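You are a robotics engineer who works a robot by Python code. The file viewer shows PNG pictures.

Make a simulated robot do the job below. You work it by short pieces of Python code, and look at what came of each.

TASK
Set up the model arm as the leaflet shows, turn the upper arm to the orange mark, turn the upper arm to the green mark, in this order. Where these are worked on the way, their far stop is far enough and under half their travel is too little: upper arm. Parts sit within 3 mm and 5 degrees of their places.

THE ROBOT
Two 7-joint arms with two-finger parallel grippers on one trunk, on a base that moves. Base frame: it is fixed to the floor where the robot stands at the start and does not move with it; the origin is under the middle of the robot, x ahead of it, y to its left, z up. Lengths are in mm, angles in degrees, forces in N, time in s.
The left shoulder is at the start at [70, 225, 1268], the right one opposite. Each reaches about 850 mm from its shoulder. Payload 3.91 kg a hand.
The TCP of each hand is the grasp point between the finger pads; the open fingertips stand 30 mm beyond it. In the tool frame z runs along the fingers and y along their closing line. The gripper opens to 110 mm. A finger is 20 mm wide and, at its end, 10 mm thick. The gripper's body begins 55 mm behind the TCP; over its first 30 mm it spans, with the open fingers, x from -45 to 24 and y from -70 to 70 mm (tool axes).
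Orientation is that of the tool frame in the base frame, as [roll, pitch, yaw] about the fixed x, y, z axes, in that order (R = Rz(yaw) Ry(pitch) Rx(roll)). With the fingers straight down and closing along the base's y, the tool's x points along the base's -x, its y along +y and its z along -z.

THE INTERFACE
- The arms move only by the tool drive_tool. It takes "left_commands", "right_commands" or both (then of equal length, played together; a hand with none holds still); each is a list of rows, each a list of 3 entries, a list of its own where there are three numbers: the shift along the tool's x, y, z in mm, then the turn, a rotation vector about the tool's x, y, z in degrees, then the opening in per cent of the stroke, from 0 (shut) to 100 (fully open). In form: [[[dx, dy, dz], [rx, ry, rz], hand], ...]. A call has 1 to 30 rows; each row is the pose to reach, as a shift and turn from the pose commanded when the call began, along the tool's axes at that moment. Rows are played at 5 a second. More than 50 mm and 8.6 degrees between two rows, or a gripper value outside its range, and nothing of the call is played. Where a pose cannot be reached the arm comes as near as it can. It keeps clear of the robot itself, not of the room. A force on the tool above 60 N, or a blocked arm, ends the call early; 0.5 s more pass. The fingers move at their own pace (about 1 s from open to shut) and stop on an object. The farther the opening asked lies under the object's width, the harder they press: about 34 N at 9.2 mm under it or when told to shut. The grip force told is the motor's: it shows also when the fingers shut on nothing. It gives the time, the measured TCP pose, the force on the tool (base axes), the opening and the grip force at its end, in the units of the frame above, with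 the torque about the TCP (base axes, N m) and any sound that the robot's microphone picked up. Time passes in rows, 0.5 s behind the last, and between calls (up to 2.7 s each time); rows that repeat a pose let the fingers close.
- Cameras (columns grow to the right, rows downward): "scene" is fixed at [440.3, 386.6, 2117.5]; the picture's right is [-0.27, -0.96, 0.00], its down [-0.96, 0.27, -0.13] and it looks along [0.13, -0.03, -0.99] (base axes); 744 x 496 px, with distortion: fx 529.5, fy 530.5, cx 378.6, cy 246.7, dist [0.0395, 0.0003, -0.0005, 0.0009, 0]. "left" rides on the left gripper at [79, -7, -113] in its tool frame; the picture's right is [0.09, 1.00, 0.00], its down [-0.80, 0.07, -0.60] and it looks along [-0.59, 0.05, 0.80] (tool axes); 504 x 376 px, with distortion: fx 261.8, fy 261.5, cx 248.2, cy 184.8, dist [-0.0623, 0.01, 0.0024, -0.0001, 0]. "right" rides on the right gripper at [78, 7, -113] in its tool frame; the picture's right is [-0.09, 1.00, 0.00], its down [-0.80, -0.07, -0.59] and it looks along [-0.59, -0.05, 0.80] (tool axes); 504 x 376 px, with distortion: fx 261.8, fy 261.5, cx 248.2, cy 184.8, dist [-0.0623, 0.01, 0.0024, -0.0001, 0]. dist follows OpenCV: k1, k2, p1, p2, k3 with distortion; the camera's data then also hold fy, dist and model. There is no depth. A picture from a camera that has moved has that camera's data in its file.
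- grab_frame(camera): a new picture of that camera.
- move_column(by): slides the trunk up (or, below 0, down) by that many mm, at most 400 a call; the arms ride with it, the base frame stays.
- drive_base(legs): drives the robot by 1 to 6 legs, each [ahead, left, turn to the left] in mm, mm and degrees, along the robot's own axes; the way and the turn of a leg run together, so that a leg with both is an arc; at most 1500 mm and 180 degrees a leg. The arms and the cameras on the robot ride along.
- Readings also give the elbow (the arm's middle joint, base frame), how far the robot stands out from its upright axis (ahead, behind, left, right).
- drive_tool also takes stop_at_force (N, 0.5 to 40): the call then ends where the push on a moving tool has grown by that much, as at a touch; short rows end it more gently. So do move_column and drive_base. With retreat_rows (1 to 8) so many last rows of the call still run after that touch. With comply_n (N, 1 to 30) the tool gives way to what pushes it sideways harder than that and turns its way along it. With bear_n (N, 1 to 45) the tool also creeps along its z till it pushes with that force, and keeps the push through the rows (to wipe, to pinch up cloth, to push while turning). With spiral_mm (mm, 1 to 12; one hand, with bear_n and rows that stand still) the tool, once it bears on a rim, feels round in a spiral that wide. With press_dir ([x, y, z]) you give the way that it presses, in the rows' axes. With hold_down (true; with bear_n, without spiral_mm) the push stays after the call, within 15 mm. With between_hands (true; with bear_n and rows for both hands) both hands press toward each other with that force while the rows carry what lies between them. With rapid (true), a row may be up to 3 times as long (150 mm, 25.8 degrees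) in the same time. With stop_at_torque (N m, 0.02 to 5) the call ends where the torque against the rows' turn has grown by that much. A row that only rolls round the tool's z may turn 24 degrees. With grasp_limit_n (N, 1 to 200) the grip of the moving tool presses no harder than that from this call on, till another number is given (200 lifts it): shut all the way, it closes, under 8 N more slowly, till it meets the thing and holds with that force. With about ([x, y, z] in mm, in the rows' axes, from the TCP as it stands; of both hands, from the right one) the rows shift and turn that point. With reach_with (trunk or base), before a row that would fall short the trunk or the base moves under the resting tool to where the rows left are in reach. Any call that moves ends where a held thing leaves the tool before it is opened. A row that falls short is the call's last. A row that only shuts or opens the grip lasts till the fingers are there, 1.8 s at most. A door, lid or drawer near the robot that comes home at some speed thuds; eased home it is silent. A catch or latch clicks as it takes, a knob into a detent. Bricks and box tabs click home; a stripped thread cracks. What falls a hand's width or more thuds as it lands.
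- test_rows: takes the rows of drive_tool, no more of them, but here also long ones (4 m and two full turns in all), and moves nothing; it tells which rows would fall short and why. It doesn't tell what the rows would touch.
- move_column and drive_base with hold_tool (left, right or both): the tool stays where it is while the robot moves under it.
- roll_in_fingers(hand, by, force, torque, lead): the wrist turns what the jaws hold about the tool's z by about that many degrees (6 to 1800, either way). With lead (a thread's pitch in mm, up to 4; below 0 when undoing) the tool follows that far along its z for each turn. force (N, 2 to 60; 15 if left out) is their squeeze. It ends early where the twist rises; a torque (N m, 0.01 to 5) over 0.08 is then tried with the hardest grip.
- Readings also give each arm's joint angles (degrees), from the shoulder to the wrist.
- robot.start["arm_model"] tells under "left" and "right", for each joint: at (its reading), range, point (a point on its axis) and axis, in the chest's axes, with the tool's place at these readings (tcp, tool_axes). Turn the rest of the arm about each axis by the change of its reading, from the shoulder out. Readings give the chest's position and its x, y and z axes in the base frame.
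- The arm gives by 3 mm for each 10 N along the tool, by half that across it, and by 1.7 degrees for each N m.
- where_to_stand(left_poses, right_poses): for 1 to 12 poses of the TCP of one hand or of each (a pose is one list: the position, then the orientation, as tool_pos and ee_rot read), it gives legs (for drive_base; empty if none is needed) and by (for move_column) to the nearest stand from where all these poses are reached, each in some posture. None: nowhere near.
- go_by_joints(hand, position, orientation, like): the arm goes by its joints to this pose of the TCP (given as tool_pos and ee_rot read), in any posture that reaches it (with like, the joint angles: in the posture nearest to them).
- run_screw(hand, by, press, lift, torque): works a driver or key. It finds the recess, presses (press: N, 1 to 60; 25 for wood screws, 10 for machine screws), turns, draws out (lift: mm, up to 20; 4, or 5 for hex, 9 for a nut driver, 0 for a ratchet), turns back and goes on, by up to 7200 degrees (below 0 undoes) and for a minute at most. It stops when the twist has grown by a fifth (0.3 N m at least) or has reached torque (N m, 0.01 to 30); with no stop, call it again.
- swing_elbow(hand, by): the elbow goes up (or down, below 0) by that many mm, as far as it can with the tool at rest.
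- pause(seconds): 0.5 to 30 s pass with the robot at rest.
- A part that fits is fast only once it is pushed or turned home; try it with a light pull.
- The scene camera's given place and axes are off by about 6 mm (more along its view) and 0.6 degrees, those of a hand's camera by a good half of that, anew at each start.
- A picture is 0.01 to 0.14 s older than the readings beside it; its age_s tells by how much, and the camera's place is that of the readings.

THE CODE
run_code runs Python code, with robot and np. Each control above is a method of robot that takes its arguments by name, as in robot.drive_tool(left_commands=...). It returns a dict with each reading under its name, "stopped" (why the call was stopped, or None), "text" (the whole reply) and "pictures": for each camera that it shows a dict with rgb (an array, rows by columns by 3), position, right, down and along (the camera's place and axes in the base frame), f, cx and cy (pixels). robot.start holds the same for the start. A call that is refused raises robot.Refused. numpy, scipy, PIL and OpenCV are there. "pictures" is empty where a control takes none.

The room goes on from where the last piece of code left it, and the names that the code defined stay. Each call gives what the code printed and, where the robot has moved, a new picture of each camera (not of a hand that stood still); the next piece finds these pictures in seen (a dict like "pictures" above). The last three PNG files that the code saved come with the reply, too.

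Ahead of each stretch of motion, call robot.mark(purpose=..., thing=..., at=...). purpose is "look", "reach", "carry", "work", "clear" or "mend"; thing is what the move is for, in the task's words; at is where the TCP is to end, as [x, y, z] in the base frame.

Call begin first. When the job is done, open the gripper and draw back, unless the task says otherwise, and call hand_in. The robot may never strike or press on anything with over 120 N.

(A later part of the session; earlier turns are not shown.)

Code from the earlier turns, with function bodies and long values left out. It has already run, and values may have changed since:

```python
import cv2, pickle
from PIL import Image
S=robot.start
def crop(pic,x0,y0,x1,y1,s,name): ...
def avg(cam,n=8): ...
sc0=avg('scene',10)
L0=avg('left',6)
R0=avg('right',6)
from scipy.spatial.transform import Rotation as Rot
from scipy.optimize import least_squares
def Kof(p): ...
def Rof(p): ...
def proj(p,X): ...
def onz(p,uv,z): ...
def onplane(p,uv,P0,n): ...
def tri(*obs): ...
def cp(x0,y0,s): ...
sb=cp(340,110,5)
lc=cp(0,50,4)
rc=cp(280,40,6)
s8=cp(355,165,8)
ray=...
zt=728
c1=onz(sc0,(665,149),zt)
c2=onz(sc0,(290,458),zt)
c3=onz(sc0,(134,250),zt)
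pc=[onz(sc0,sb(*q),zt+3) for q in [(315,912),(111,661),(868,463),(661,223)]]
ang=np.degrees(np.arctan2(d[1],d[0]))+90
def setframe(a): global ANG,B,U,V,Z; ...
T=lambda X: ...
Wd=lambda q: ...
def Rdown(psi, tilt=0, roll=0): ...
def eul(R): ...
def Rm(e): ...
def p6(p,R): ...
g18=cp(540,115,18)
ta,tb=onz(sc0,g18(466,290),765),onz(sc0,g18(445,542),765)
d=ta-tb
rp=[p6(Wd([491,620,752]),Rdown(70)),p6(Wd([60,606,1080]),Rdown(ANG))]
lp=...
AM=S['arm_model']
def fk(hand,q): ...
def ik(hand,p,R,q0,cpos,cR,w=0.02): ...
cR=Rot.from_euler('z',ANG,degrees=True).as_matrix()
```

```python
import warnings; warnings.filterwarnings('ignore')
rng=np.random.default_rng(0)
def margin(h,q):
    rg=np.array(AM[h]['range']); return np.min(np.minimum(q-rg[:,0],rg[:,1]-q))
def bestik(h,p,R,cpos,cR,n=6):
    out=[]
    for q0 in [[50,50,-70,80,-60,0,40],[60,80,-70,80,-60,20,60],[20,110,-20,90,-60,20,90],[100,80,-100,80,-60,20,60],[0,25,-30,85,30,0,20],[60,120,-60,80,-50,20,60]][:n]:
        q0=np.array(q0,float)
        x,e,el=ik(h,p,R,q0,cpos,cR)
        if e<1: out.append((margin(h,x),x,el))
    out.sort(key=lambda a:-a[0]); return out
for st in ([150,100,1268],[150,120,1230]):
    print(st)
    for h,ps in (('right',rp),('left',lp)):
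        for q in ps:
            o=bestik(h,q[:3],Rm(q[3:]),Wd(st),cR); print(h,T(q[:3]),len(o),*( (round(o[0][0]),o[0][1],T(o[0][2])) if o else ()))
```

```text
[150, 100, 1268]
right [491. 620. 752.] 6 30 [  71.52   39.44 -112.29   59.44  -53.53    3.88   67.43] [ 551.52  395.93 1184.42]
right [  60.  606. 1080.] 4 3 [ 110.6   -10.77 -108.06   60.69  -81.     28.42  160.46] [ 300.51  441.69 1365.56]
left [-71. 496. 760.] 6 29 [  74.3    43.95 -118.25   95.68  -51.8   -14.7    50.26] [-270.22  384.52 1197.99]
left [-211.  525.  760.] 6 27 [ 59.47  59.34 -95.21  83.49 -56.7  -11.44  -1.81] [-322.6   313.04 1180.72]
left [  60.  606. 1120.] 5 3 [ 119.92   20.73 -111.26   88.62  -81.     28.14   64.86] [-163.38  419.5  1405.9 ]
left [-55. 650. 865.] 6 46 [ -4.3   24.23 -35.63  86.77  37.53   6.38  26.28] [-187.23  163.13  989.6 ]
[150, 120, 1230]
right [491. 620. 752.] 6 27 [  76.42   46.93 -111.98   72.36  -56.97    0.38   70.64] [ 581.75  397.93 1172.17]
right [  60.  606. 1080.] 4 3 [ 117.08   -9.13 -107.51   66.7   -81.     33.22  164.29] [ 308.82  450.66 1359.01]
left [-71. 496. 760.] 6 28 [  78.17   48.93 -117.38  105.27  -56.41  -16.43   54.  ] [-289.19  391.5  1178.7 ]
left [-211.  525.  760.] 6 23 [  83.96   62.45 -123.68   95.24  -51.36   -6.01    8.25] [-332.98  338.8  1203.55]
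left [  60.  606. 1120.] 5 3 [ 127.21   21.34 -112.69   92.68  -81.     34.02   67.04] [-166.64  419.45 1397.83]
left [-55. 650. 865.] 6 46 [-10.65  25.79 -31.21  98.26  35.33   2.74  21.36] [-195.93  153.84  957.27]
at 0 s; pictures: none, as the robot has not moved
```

```python
import time
def rodr(a,t):
    K=np.array([[0,-a[2],a[1]],[a[2],0,-a[0]],[-a[1],a[0],0]]); return np.eye(3)+np.sin(t)*K+(1-np.cos(t))*K@K
AMn={h:dict(ax=[np.array(a)/np.linalg.norm(a) for a in AM[h]['axis']],pt=np.array(AM[h]['point']),at=np.array(AM[h]['at']),tcp=np.array(AM[h]['tcp']),ta=np.array(AM[h]['tool_axes']).T,rg=np.array(AM[h]['range'])) for h in AM}
def fk(hand,q):
    m=AMn[hand]; R=np.eye(3); t=np.zeros(3); pts=[]
    for i in range(7):
        p=m['pt'][i]; pts.append(R@p+t); Ri=rodr(m['ax'][i],np.radians(q[i]-m['at'][i])); t=t+R@(p-Ri@p); R=R@Ri
    return R@m['tcp']+t,R@m['ta'],pts
def ikm(hand,p,R,cpos,cR,q0=(70,40,-100,80,-50,0,50)):
    pc=cR.T@(np.array(p)-cpos);Rc=cR.T@R; rg=AMn[hand]['rg']
    def f(q):
        a,b,_=fk(hand,q); E=b@Rc.T; mg=np.minimum(q-rg[:,0],rg[:,1]-q)
        return np.r_[a-pc,150*(E-np.eye(3)).ravel(),1.0*np.exp(-mg/12)]
    r=least_squares(f,np.array(q0,float),max_nfev=60); return r.x,np.linalg.norm(r.fun[:12]),margin(hand,r.x)
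t0=time.time()
for hd in (0,12,23):
  for u_,v_ in ((60,130),(110,130),(160,110)):
    cR=Rot.from_euler('z',hd,degrees=True).as_matrix(); res=[]
    for h,q,z in (('right',rp[0],1230),('right',rp[1],1400),('left',lp[0],1300),('left',lp[1],1300),('left',lp[2],1400),('left',lp[3],1300)):
        x,e,m=ikm(h,q[:3],Rm(q[3:]),Wd([u_,v_,z]),cR); res.append((round(m),round(e)))
    print(hd,u_,v_,res,round(time.time()-t0))
```

```text
0 60 130 [(19, 0), (-4, 0), (37, 0), (41, 0), (19, 0), (34, 0)] 0
0 110 130 [(24, 0), (-16, 1), (36, 0), (44, 0), (16, 0), (31, 0)] 1
0 160 110 [(20, 0), (-29, 4), (39, 0), (51, 0), (13, 0), (28, 0)] 1
12 60 130 [(27, 0), (13, 0), (32, 0), (38, 0), (23, 0), (31, 0)] 1
12 110 130 [(27, 0), (5, 0), (35, 0), (40, 0), (21, 0), (29, 0)] 1
12 160 110 [(26, 0), (-11, 0), (36, 0), (40, 0), (19, 0), (30, 0)] 2
23 60 130 [(29, 0), (7, 0), (30, 0), (33, 0), (24, 0), (37, 0)] 2
23 110 130 [(28, 0), (7, 0), (31, 0), (35, 0), (23, 0), (25, 0)] 2
23 160 110 [(28, 0), (10, 0), (32, 0), (35, 0), (22, 0), (35, 0)] 2
at 0 s; pictures: none, as the robot has not moved
```

```python
for hd in (10,16,23):
  for u_,v_ in ((-40,150),(0,150),(30,150),(0,120)):
    cR=Rot.from_euler('z',hd,degrees=True).as_matrix(); res=[]
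    for h,q,z in (('right',rp[0],1230),('right',rp[1],1400),('right',rp[1],1300),('left',lp[0],1300),('left',lp[1],1300),('left',lp[2],1400),('left',lp[3],1300)):
        x,e,m=ikm(h,q[:3],Rm(q[3:]),Wd([u_,v_,z]),cR); res.append((round(m),round(e)))
    print(hd,u_,v_,res)
print(ikm('right',rp[1][:3],Rm(rp[1][3:]),Wd([0,150,1350]),cR))
print(ikm('right',rp[0][:3],Rm(rp[0][3:]),Wd([0,150,1268]),cR))
```

```text
10 -40 150 [(27, 0), (15, 0), (12, 0), (29, 0), (35, 0), (25, 0), (27, 0)]
10 0 150 [(27, 0), (13, 0), (10, 0), (30, 0), (37, 0), (24, 0), (31, 0)]
10 30 150 [(27, 0), (12, 0), (9, 0), (32, 0), (38, 0), (23, 0), (34, 0)]
10 0 120 [(25, 0), (17, 0), (14, 0), (31, 0), (36, 0), (23, 0), (29, 0)]
16 -40 150 [(28, 0), (12, 0), (9, 0), (28, 0), (33, 0), (22, 0), (27, 0)]
16 0 150 [(28, 0), (10, 0), (7, 0), (29, 0), (34, 0), (25, 0), (28, 0)]
16 30 150 [(28, 0), (9, 0), (6, 0), (30, 0), (35, 0), (24, 0), (32, 0)]
16 0 120 [(27, 0), (14, 0), (11, 0), (29, 0), (34, 0), (24, 0), (30, 0)]
23 -40 150 [(29, 0), (10, 0), (6, 0), (27, 0), (31, 0), (13, 0), (24, 0)]
23 0 150 [(29, 0), (7, 0), (4, 0), (28, 0), (32, 0), (20, 0), (30, 0)]
23 30 150 [(29, 0), (6, 0), (2, 0), (29, 0), (33, 0), (24, 0), (32, 0)]
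23 0 120 [(29, 0), (11, 0), (8, 0), (28, 0), (32, 0), (18, 0), (29, 0)]
(array([ 105.  ,   20.62, -110.04,   98.78,  -73.46,   11.78,  167.12]), np.float64(0.014110189507711552), np.float64(4.88361187668653))
(array([  67.36,   53.44, -109.06,   54.47,  -51.51,    9.12,   49.57]), np.float64(0.0019575829271450606), np.float64(32.494421534779555))
at 0 s; pictures: none, as the robot has not moved
```

```python
LOG=[]; last=S
def show(r,keys=None):
    global last
    last=r; LOG.append(r)
    print(r['text'] if keys is None else '\n'.join(l for l in r['text'].split('\n') if not any(l.startswith(k) for k in keys)))
robot.mark(purpose='reach',thing='gripper',at=[float(x) for x in Wd([491,620,752])])
r=robot.drive_base(legs=[[107,36,10]]); show(r)
L1=avg('left',4); R1=avg('right',4)
```

```text
t: 1.9
left_tool_pos: [381.0, 475.8, 1138.4]
left_ee_rot: [-179.9, -0.1, -170.0]
left_ft_force: [-0.1, -0.8, -1.2]
left_wrist_torque: [0.0, -0.02, -0.01]
left_gripper_width: 110.2
left_grip_force: 0.0
left_joint angles: [8.1, 132.4, -3.4, 127.0, -66.2, 36.3, 130.4]
left_elbow: [89.6, 497.9, 1469.6]
right_tool_pos: [490.3, -215.0, 1223.2]
right_ee_rot: [180.0, -0.1, -170.0]
right_ft_force: [0.1, 0.7, 0.0]
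right_wrist_torque: [-0.05, -0.01, -0.02]
right_gripper_width: 109.5
right_grip_force: 0.1
right_joint angles: [11.2, 136.4, 13.4, 126.8, -76.3, 50.8, 134.3]
right_elbow: [224.7, -367.3, 1489.6]
trunk travel left (down, up): [-763.0, 177.0]
robot x, y, heading: [106.7, 46.7, 9.7]
stands out: [399.0, 265.0, 528.0, 507.0]
chest position: [109.2, 46.9, 1267.9]
chest axes: [[0.985, 0.1727, -0.0028], [-0.1727, 0.985, -0.0007], [0.0026, 0.0011, 1.0]]
at 2 s; pictures: scene, right, left
```

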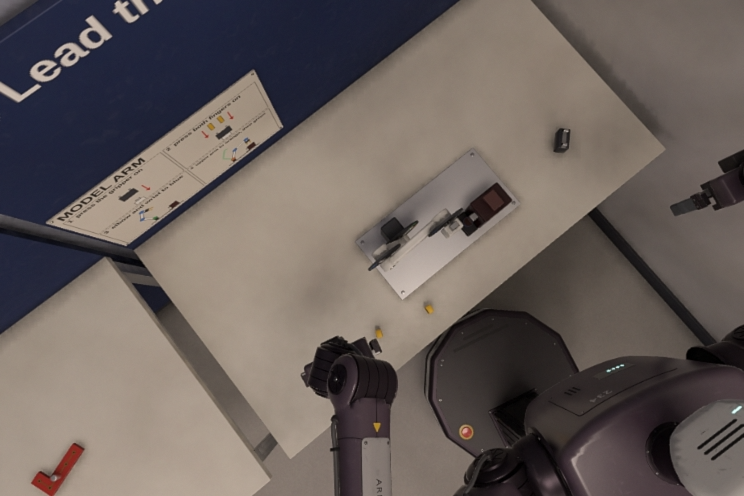

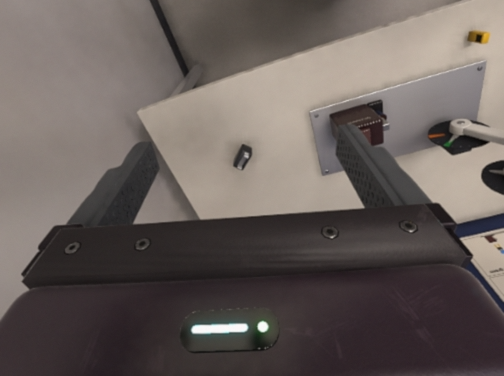

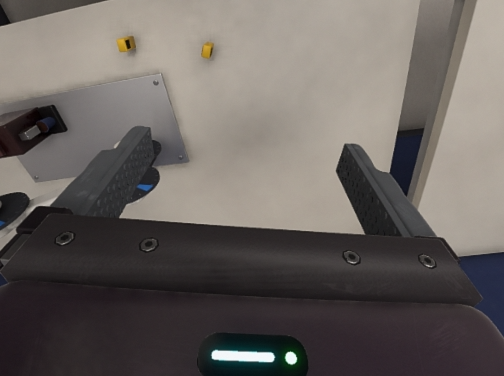

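```python
from scipy.interpolate import PchipInterpolator, CubicSpline
def cur(h,r=None):
    r=r or last; return np.array(r[h+'_tool_pos'],float),Rm(r[h+'_ee_rot'])
def pct(mm): return float(np.clip(mm/110*100,0,100))
def torows(h,poses,base=None):
    p0,R0_=base or cur(h)
    return [[[float(x) for x in R0_.T@(p-p0)],[float(x) for x in Rot.from_matrix(R0_.T@R).as_rotvec(degrees=True)],pct(g)] for p,R,g in poses]
def curve(h,wps,g0=None,n=None,vmax=40,wmax=7.0,base=None):
    # wps: list of (p,R,g); smooth path with eased start and end
    p0,R0_=base or cur(h); g0=last[h+'_gripper_width'] if g0 is None else g0
    Ps=np.array([p0]+[w[0] for w in wps]); Rv=np.array([[0,0,0]]+[Rot.from_matrix(R0_.T@w[1]).as_rotvec(degrees=True) for w in wps]); G=np.array([g0]+[w[2] for w in wps],float)
    seg=np.maximum(np.maximum(np.linalg.norm(np.diff(Ps,axis=0),axis=1)/vmax,np.linalg.norm(np.diff(Rv,axis=0),axis=1)/wmax),1e-3)
    s=np.r_[0,np.cumsum(seg)]; f=PchipInterpolator(s,np.c_[Ps,Rv,G])
    if n is None: n=int(min(30,max(2,np.ceil(s[-1]*1.15+1.5))))
    w=np.minimum(1,np.minimum(np.arange(n)+1,n-np.arange(n))/2.5); ss=np.cumsum(w)/w.sum()*s[-1]
    return [(y[:3],R0_@Rot.from_rotvec(y[3:6],degrees=True).as_matrix(),y[6]) for y in f(ss)]
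def steps(h,poses):
    ps=[cur(h)]+poses
    return len(poses),max(np.linalg.norm(a[0]-b[0]) for a,b in zip(ps,ps[1:])),max(np.degrees(Rot.from_matrix(a[1].T@b[1]).magnitude()) for a,b in zip(ps,ps[1:]))
print(tri((R0,rc(125,955)),(R1,(243,156.5)),(L0,lc(80,617))))
pg=np.array([762,-207,850.]); Rg=Rdown(67.6)
ps=curve('right',[(pg,Rg,85)]); print(steps('right',ps))
print(robot.test_rows(right_commands=torows('right',ps))['text'])
crop(R1,300,20,504,230,6,'a.png'); crop(L1,0,20,230,240,6,'b.png')
```

```text
(array([ 763.15, -206.62,  736.43]), array([0.81, 0.91, 1.18]))
(15, np.float64(34.45492000551348), np.float64(4.298513385708819))
right hand would fall short: row 12, 13, 14, 15 (row 12: joint 1, 2 at its end (1 is at the shoulder); short by 7.0 mm and 1.0 degrees; another posture of the arm reaches the last pose; with reach_with the robot looks for a place from which the rows are in reach)
at 2 s; pictures: scene, a.png, b.png
```

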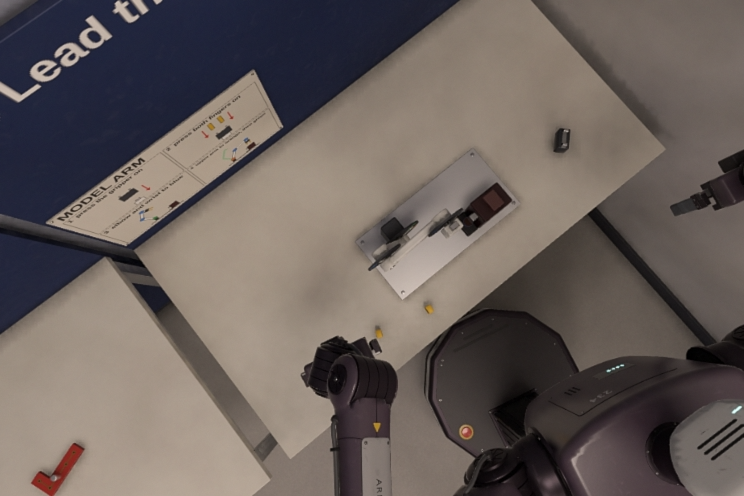

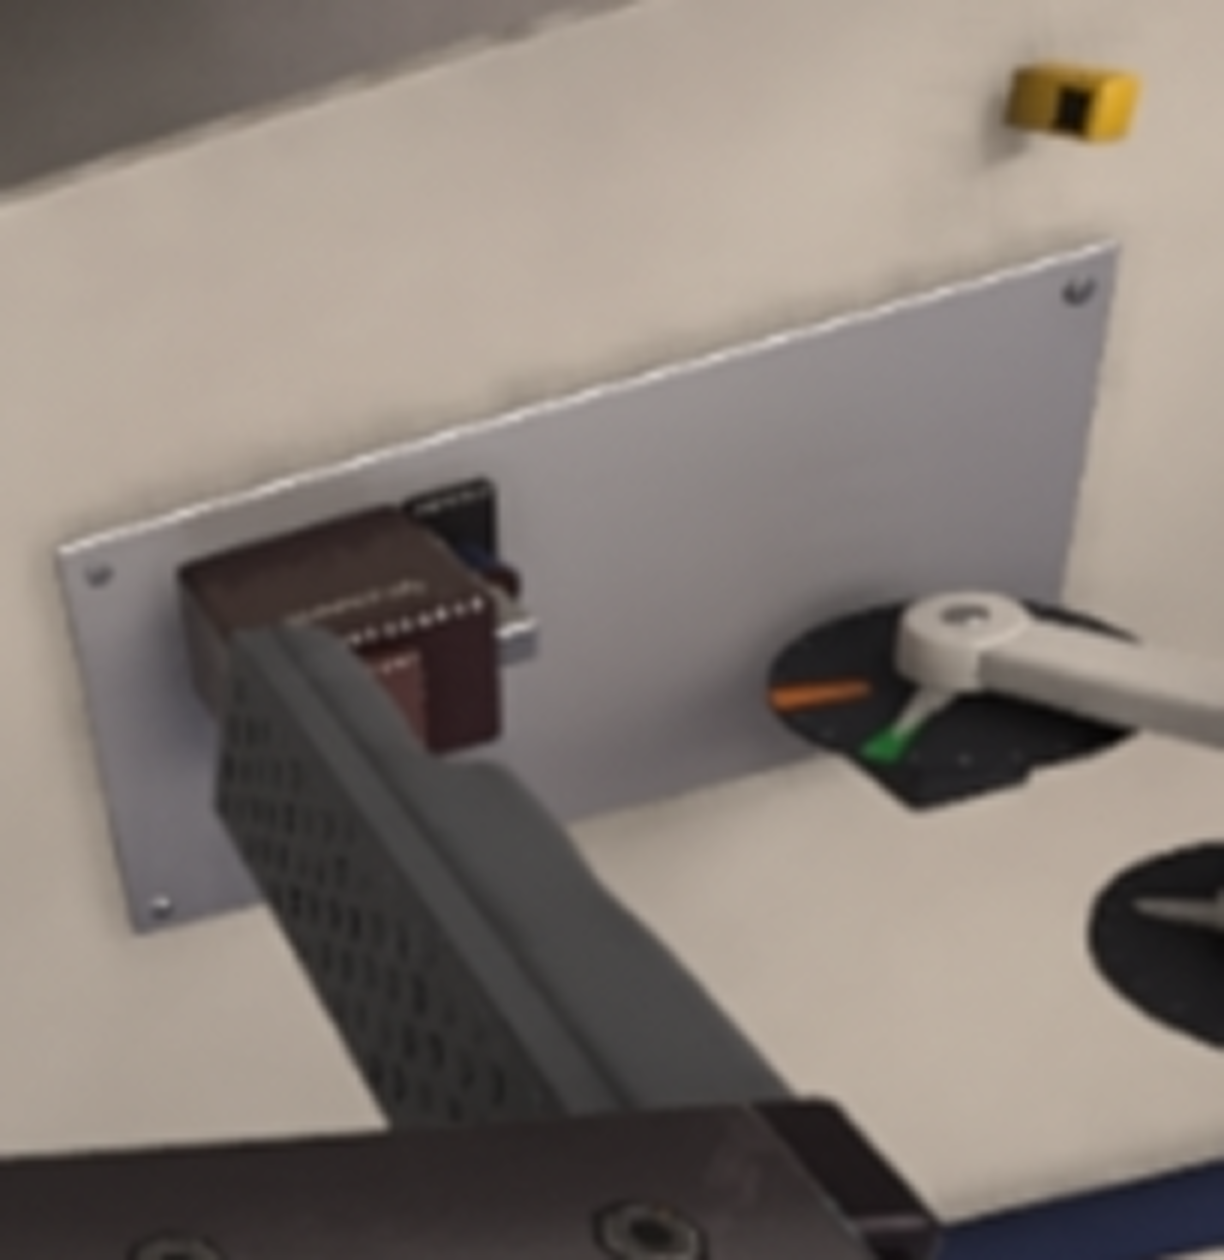

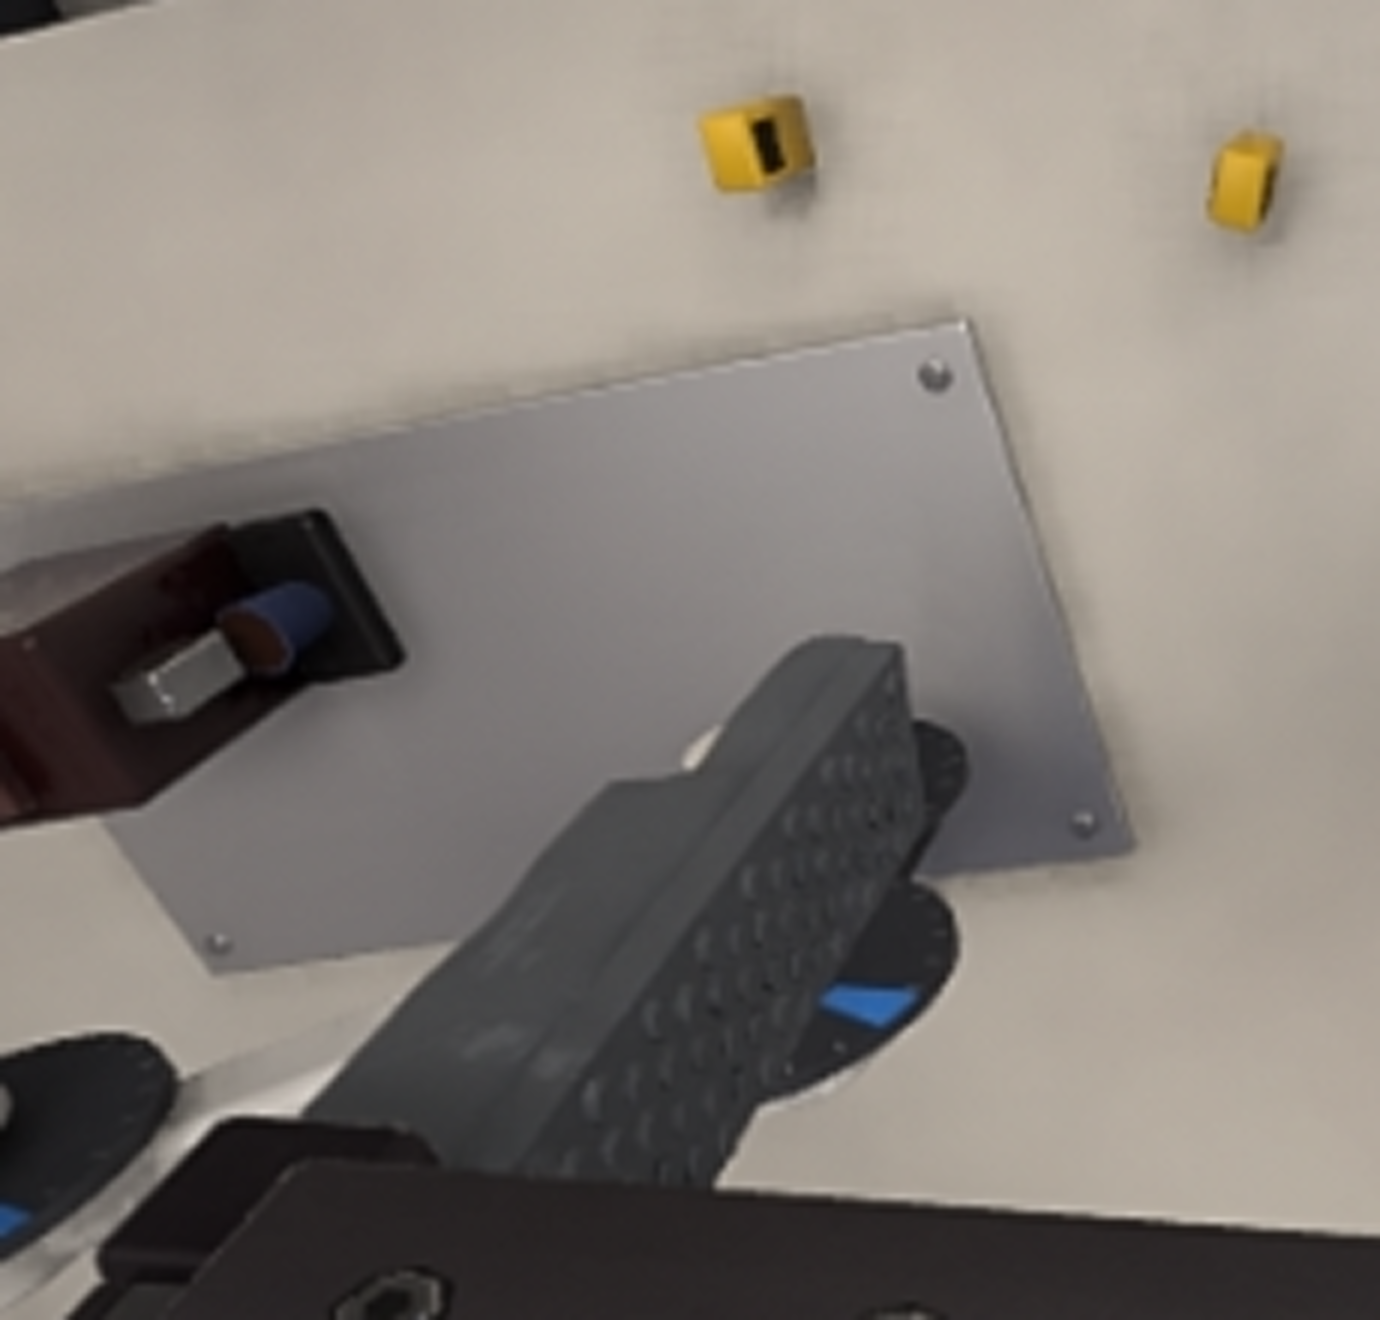

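```python
def chest(r=None):
    r=r or last; return np.array(r['chest position']),np.array(r['chest axes']).T
cpos,cR=chest()
print(cR@fk('right',last['right_joint angles'])[0]+cpos)
q,e,m=ikm('right',pg,Rg,cpos,cR); print(q,e,m)
print(ikm('right',pg-[0,0,105],Rg,cpos,cR))
q0=np.array(last['right_joint angles'])
for s in np.linspace(0,1,9):
    a,b,pts=fk('right',q0+(q-q0)*s); print(T(cR@a+cpos),(cR@b)[:,2],T(cR@pts[3]+cpos))
```

```text
[ 488.09 -215.16 1223.92]
[  84.28   30.3  -121.18   43.6   -61.5    20.19   52.23] 0.011290985674423104 22.503058527688843
(array([  67.18,   14.05, -140.88,   14.98,  -41.99,   40.62,   62.91]), np.float64(0.06427042204245136), np.float64(6.116481009825776))
[ 390.47  363.4  1223.92] [ 0. -0. -1.] [ 427.33   62.46 1488.31]
[ 451.08  386.37 1212.66] [ 0.09  0.28 -0.95] [ 471.11   37.49 1428.09]
[ 500.73  406.61 1163.79] [ 0.15  0.48 -0.86] [ 504.56   37.03 1360.68]
[ 520.59  433.19 1085.3 ] [ 0.15  0.61 -0.78] [ 525.77   61.81 1295.91]
[506.66 465.69 996.06] [ 0.09  0.66 -0.75] [ 533.44  108.41 1242.85]
[473.39 497.22 914.43] [-0.01  0.64 -0.77] [ 527.    170.07 1208.24]
[447.25 525.51 853.39] [-0.1   0.52 -0.85] [ 506.66  238.14 1195.43]
[451.84 560.45 825.43] [-0.12  0.3  -0.95] [ 473.39  303.72 1204.19]
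[491.17 618.31 849.99] [ 0.  0. -1.] [ 428.79  359.03 1231.1 ]
at 2 s; pictures: none, as the robot has not moved
```

```python
pg=np.array([763,-207,900.])
q,e,m=ikm('right',pg,Rg,cpos,cR); print(q,e,m)
robot.mark(purpose='reach',thing='gripper',at=[763,-207,750])
r=robot.go_by_joints(hand='right',position=[float(x) for x in pg],orientation=[float(x) for x in eul(Rg)],like=[float(x) for x in q]); show(r)
R2=avg('right',4)
crop(R2,0,0,504,376,3,'a.png')
```

```text
[  92.26   33.14 -124.24   51.    -64.32   21.63   54.62] 0.011319939082751501 19.681368222869523
t: 6.9
left_tool_pos: [382.1, 475.5, 1138.1]
left_ee_rot: [180.0, -0.1, -170.0]
left_ft_force: [-0.5, -0.4, -0.1]
left_wrist_torque: [-0.01, 0.0, 0.01]
left_gripper_width: 110.2
left_grip_force: 0.1
left_joint angles: [8.5, 132.4, -3.6, 127.2, -66.3, 36.3, 130.4]
left_elbow: [86.0, 494.4, 1470.4]
right_tool_pos: [762.2, -207.4, 899.4]
right_ee_rot: [179.7, -0.2, -112.3]
right_ft_force: [0.4, -0.8, 0.6]
right_wrist_torque: [0.0, 0.02, -0.03]
right_gripper_width: 109.5
right_grip_force: 0.1
right_joint angles: [91.0, 34.1, -120.1, 50.8, -66.8, 18.9, 52.7]
right_elbow: [493.5, -272.2, 1262.9]
trunk travel left (down, up): [-763.0, 177.0]
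robot x, y, heading: [106.5, 46.6, 9.7]
stands out: [670.0, 265.0, 527.0, 454.0]
chest position: [109.5, 46.0, 1267.4]
chest axes: [[0.985, 0.1726, -0.0038], [-0.1726, 0.985, -0.0002], [0.0037, 0.0008, 1.0]]
at 7 s; pictures: scene, right, a.png
```

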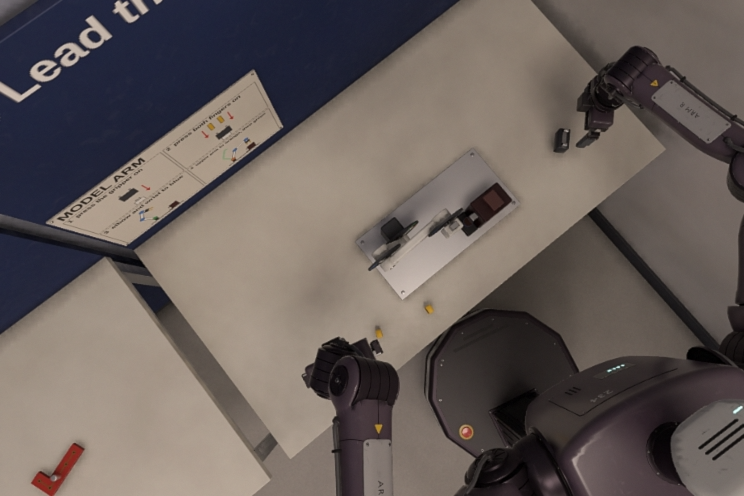

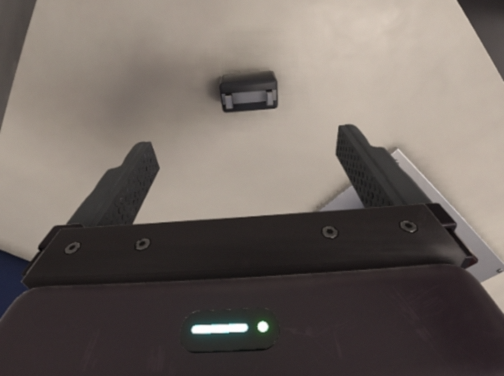

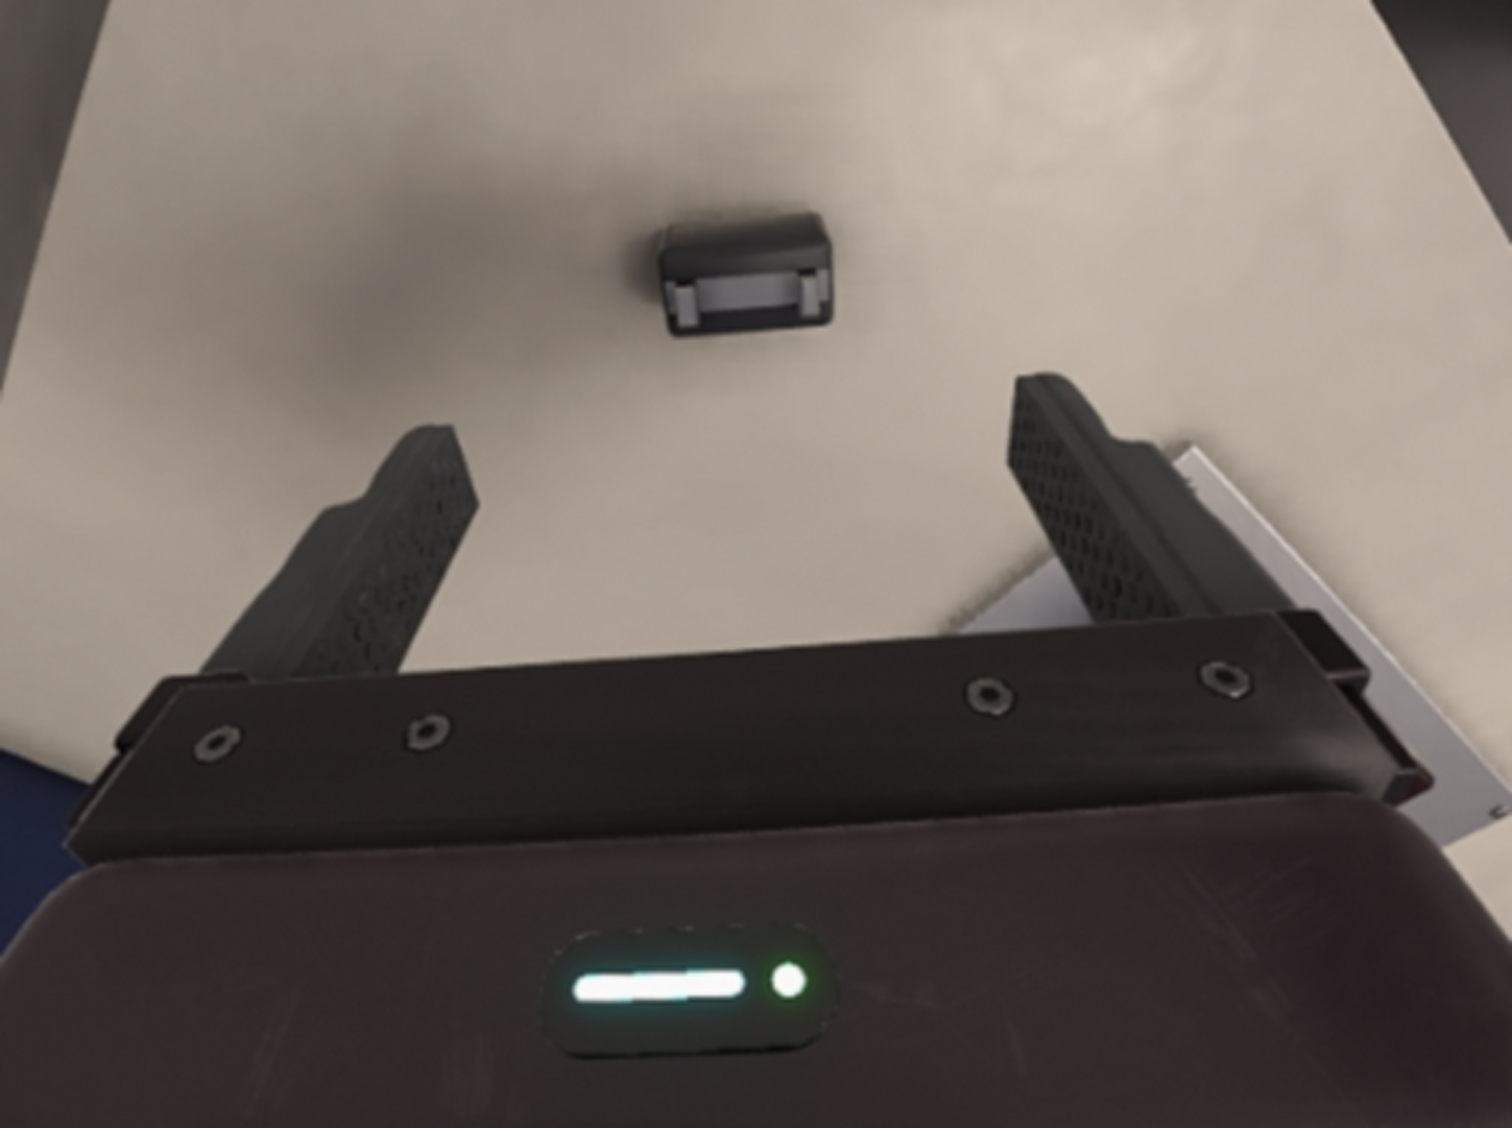

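```python
SK=['left_elbow','right_elbow','stands','chest axes','robot x']
r=robot.move_column(by=-90); show(r,SK)
R3=avg('right',4); L2=avg('left',4); r3=r
crop(np.clip(R3['rgb']*1.5,0,255).astype(np.uint8),190,70,310,170,10,'a.png')
crop(np.clip(R2['rgb']*1.5,0,255).astype(np.uint8),205,60,295,125,14,'b.png')
```

```text
t: 8.5
left_tool_pos: [382.0, 475.0, 1049.1]
left_ee_rot: [180.0, -0.1, -170.0]
left_ft_force: [0.2, 0.6, 0.4]
left_wrist_torque: [-0.01, -0.04, 0.03]
left_gripper_width: 110.2
left_grip_force: 0.1
left_joint angles: [8.4, 132.5, -3.5, 127.0, -66.3, 36.4, 130.4]
right_tool_pos: [762.0, -207.0, 810.5]
right_ee_rot: [179.8, -0.2, -112.3]
right_ft_force: [0.3, -0.7, 0.7]
right_wrist_torque: [-0.01, 0.0, 0.0]
right_gripper_width: 109.5
right_grip_force: 0.1
right_joint angles: [91.7, 34.0, -121.4, 51.3, -66.3, 19.7, 53.3]
trunk travel left (down, up): [-673.0, 267.0]
chest position: [110.3, 45.8, 1177.7]
at 9 s; pictures: scene, right, left, a.png, b.png
```

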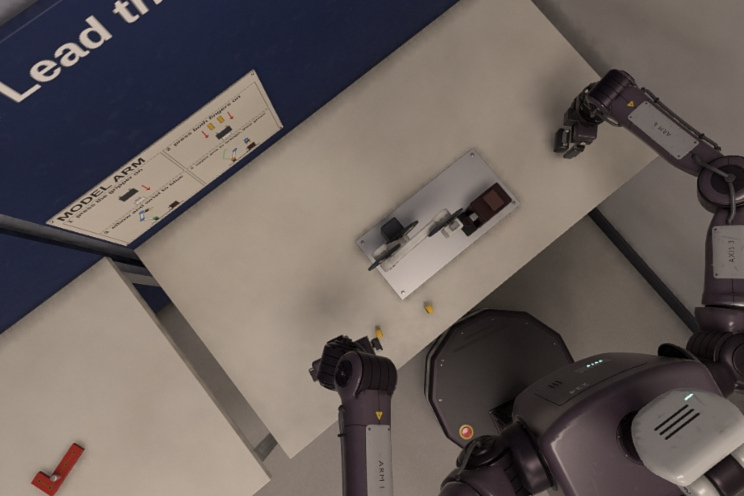

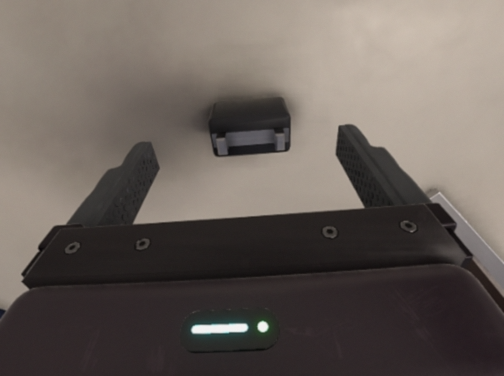

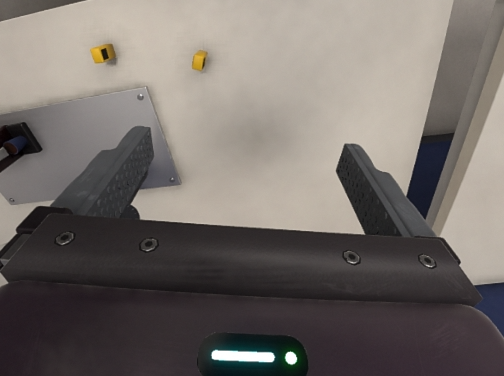

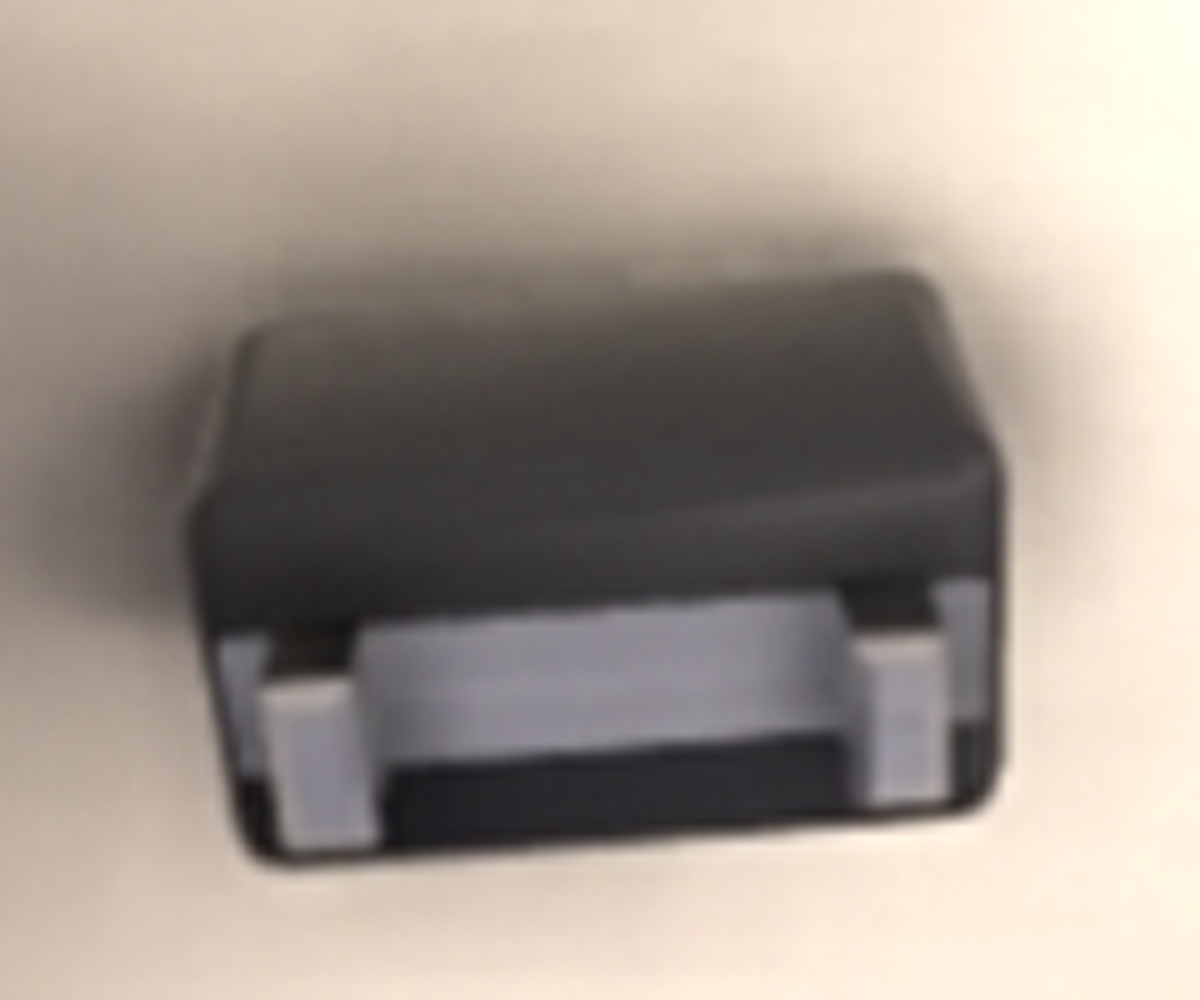

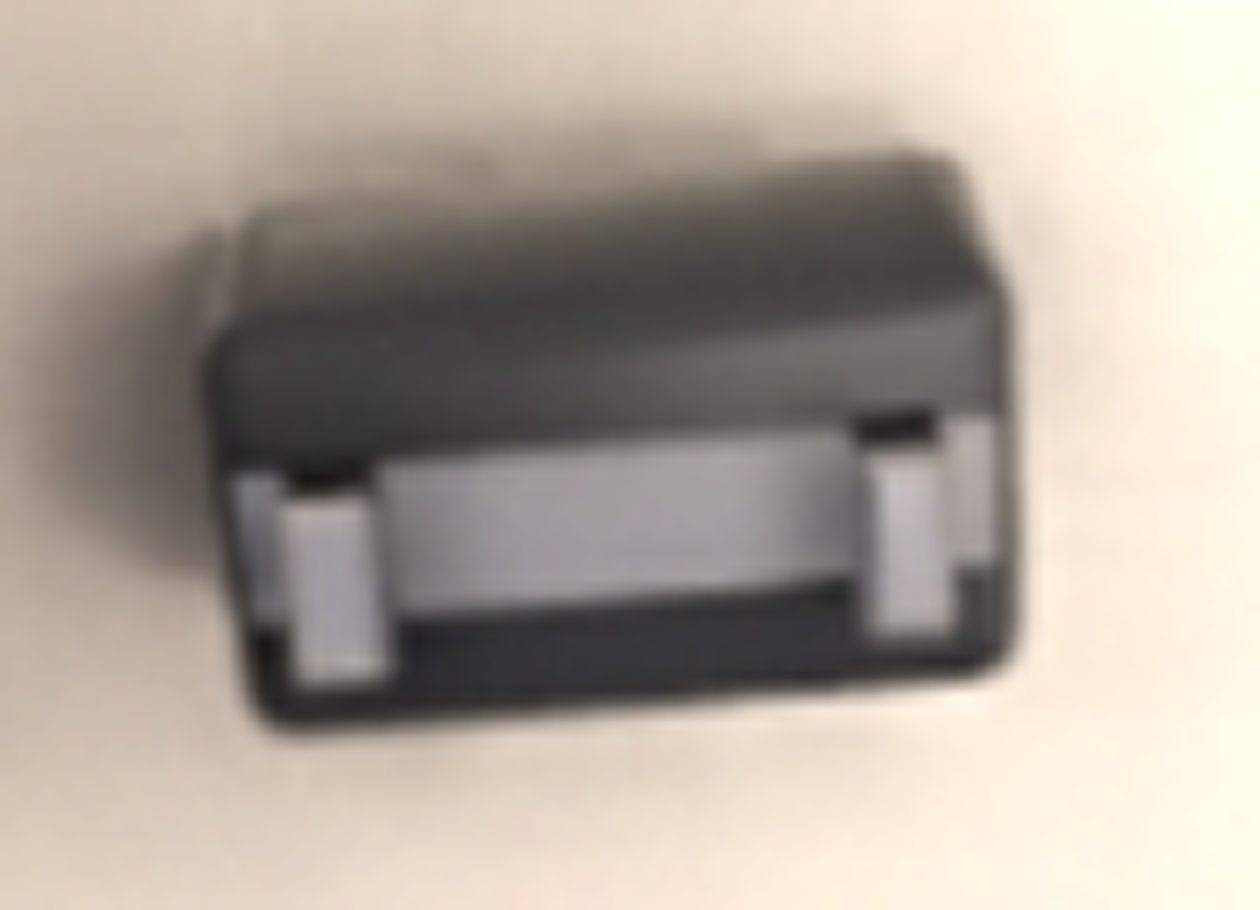

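```python
def mosaic(items,name,half=14,s=10,cols=5,gain=1.4):
    tiles=[]
    for p,(x,y) in items:
        im=np.clip(p['rgb']*gain,0,255).astype(np.uint8)
        M=np.array([[1/s,0,x-half],[0,1/s,y-half]]); t=cv2.warpAffine(im,M,(2*half*s,2*half*s),flags=cv2.INTER_CUBIC|cv2.WARP_INVERSE_MAP)
        c=half*s; cv2.drawMarker(t,(c,c),(255,0,0),cv2.MARKER_CROSS,14,1); cv2.putText(t,'%d'%len(tiles),(4,18),0,0.6,(0,255,0),2); t[:1]=255;t[:,:1]=255; tiles.append(t)
    while len(tiles)%cols: tiles.append(tiles[0]*0)
    Image.fromarray(np.vstack([np.hstack(tiles[i:i+cols]) for i in range(0,len(tiles),cols)])).save(name)
x3=cp(0,0,3); l1=cp(0,20,6); r1=cp(300,20,6)
it=[(R2,x3(452,425)),(R2,x3(479,505)),(R2,x3(1016,378)),(R2,x3(1008,462)),(R2,x3(1193,447)),
(L2,(150,127)),(L2,(154,154)),(L2,(345,143.5)),(L2,(336,171)),(L2,(140,97)),
(L2,(173,179)),(L2,(11,200)),(L2,(146,86)),(L2,(181,185)),(R3,(438.5,192.5)),
(sc0,(665,149)),(R0,(205,175)),(R1,(136,112)),(R2,x3(1497,812)),(sc0,sb(665,187))]
mosaic(it,'a.png',half=7,s=20)
for i,(p,q) in enumerate(it): print(i,np.array(q))
for h,p in (('right',R3),('left',L2)):
    p0,Rr=cur(h); w=last[h+'_gripper_width']/2
    print(proj(p,[p0+Rr@np.array(a) for a in ([10,-w,30],[-10,-w,30],[10,w,30],[-10,w,30])]))
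```

```text
0 [150.33 141.33]
1 [159.33 168.  ]
2 [338.33 125.67]
3 [335.67 153.67]
4 [397.33 148.67]
5 [150 127]
6 [154 154]
7 [345.  143.5]
8 [336 171]
9 [140  97]
10 [173 179]
11 [ 11 200]
12 [146  86]
13 [181 185]
14 [438.5 192.5]
15 [665 149]
16 [205 175]
17 [136 112]
18 [498.67 270.33]
19 [472.6 147. ]
[[161.55 145.76]
 [169.96 172.59]
 [341.58 131.28]
 [337.98 159.95]]
[[156.95 126.89]
 [160.45 156.04]
 [339.44 141.73]
 [330.69 168.96]]
at 9 s; pictures: a.png
```

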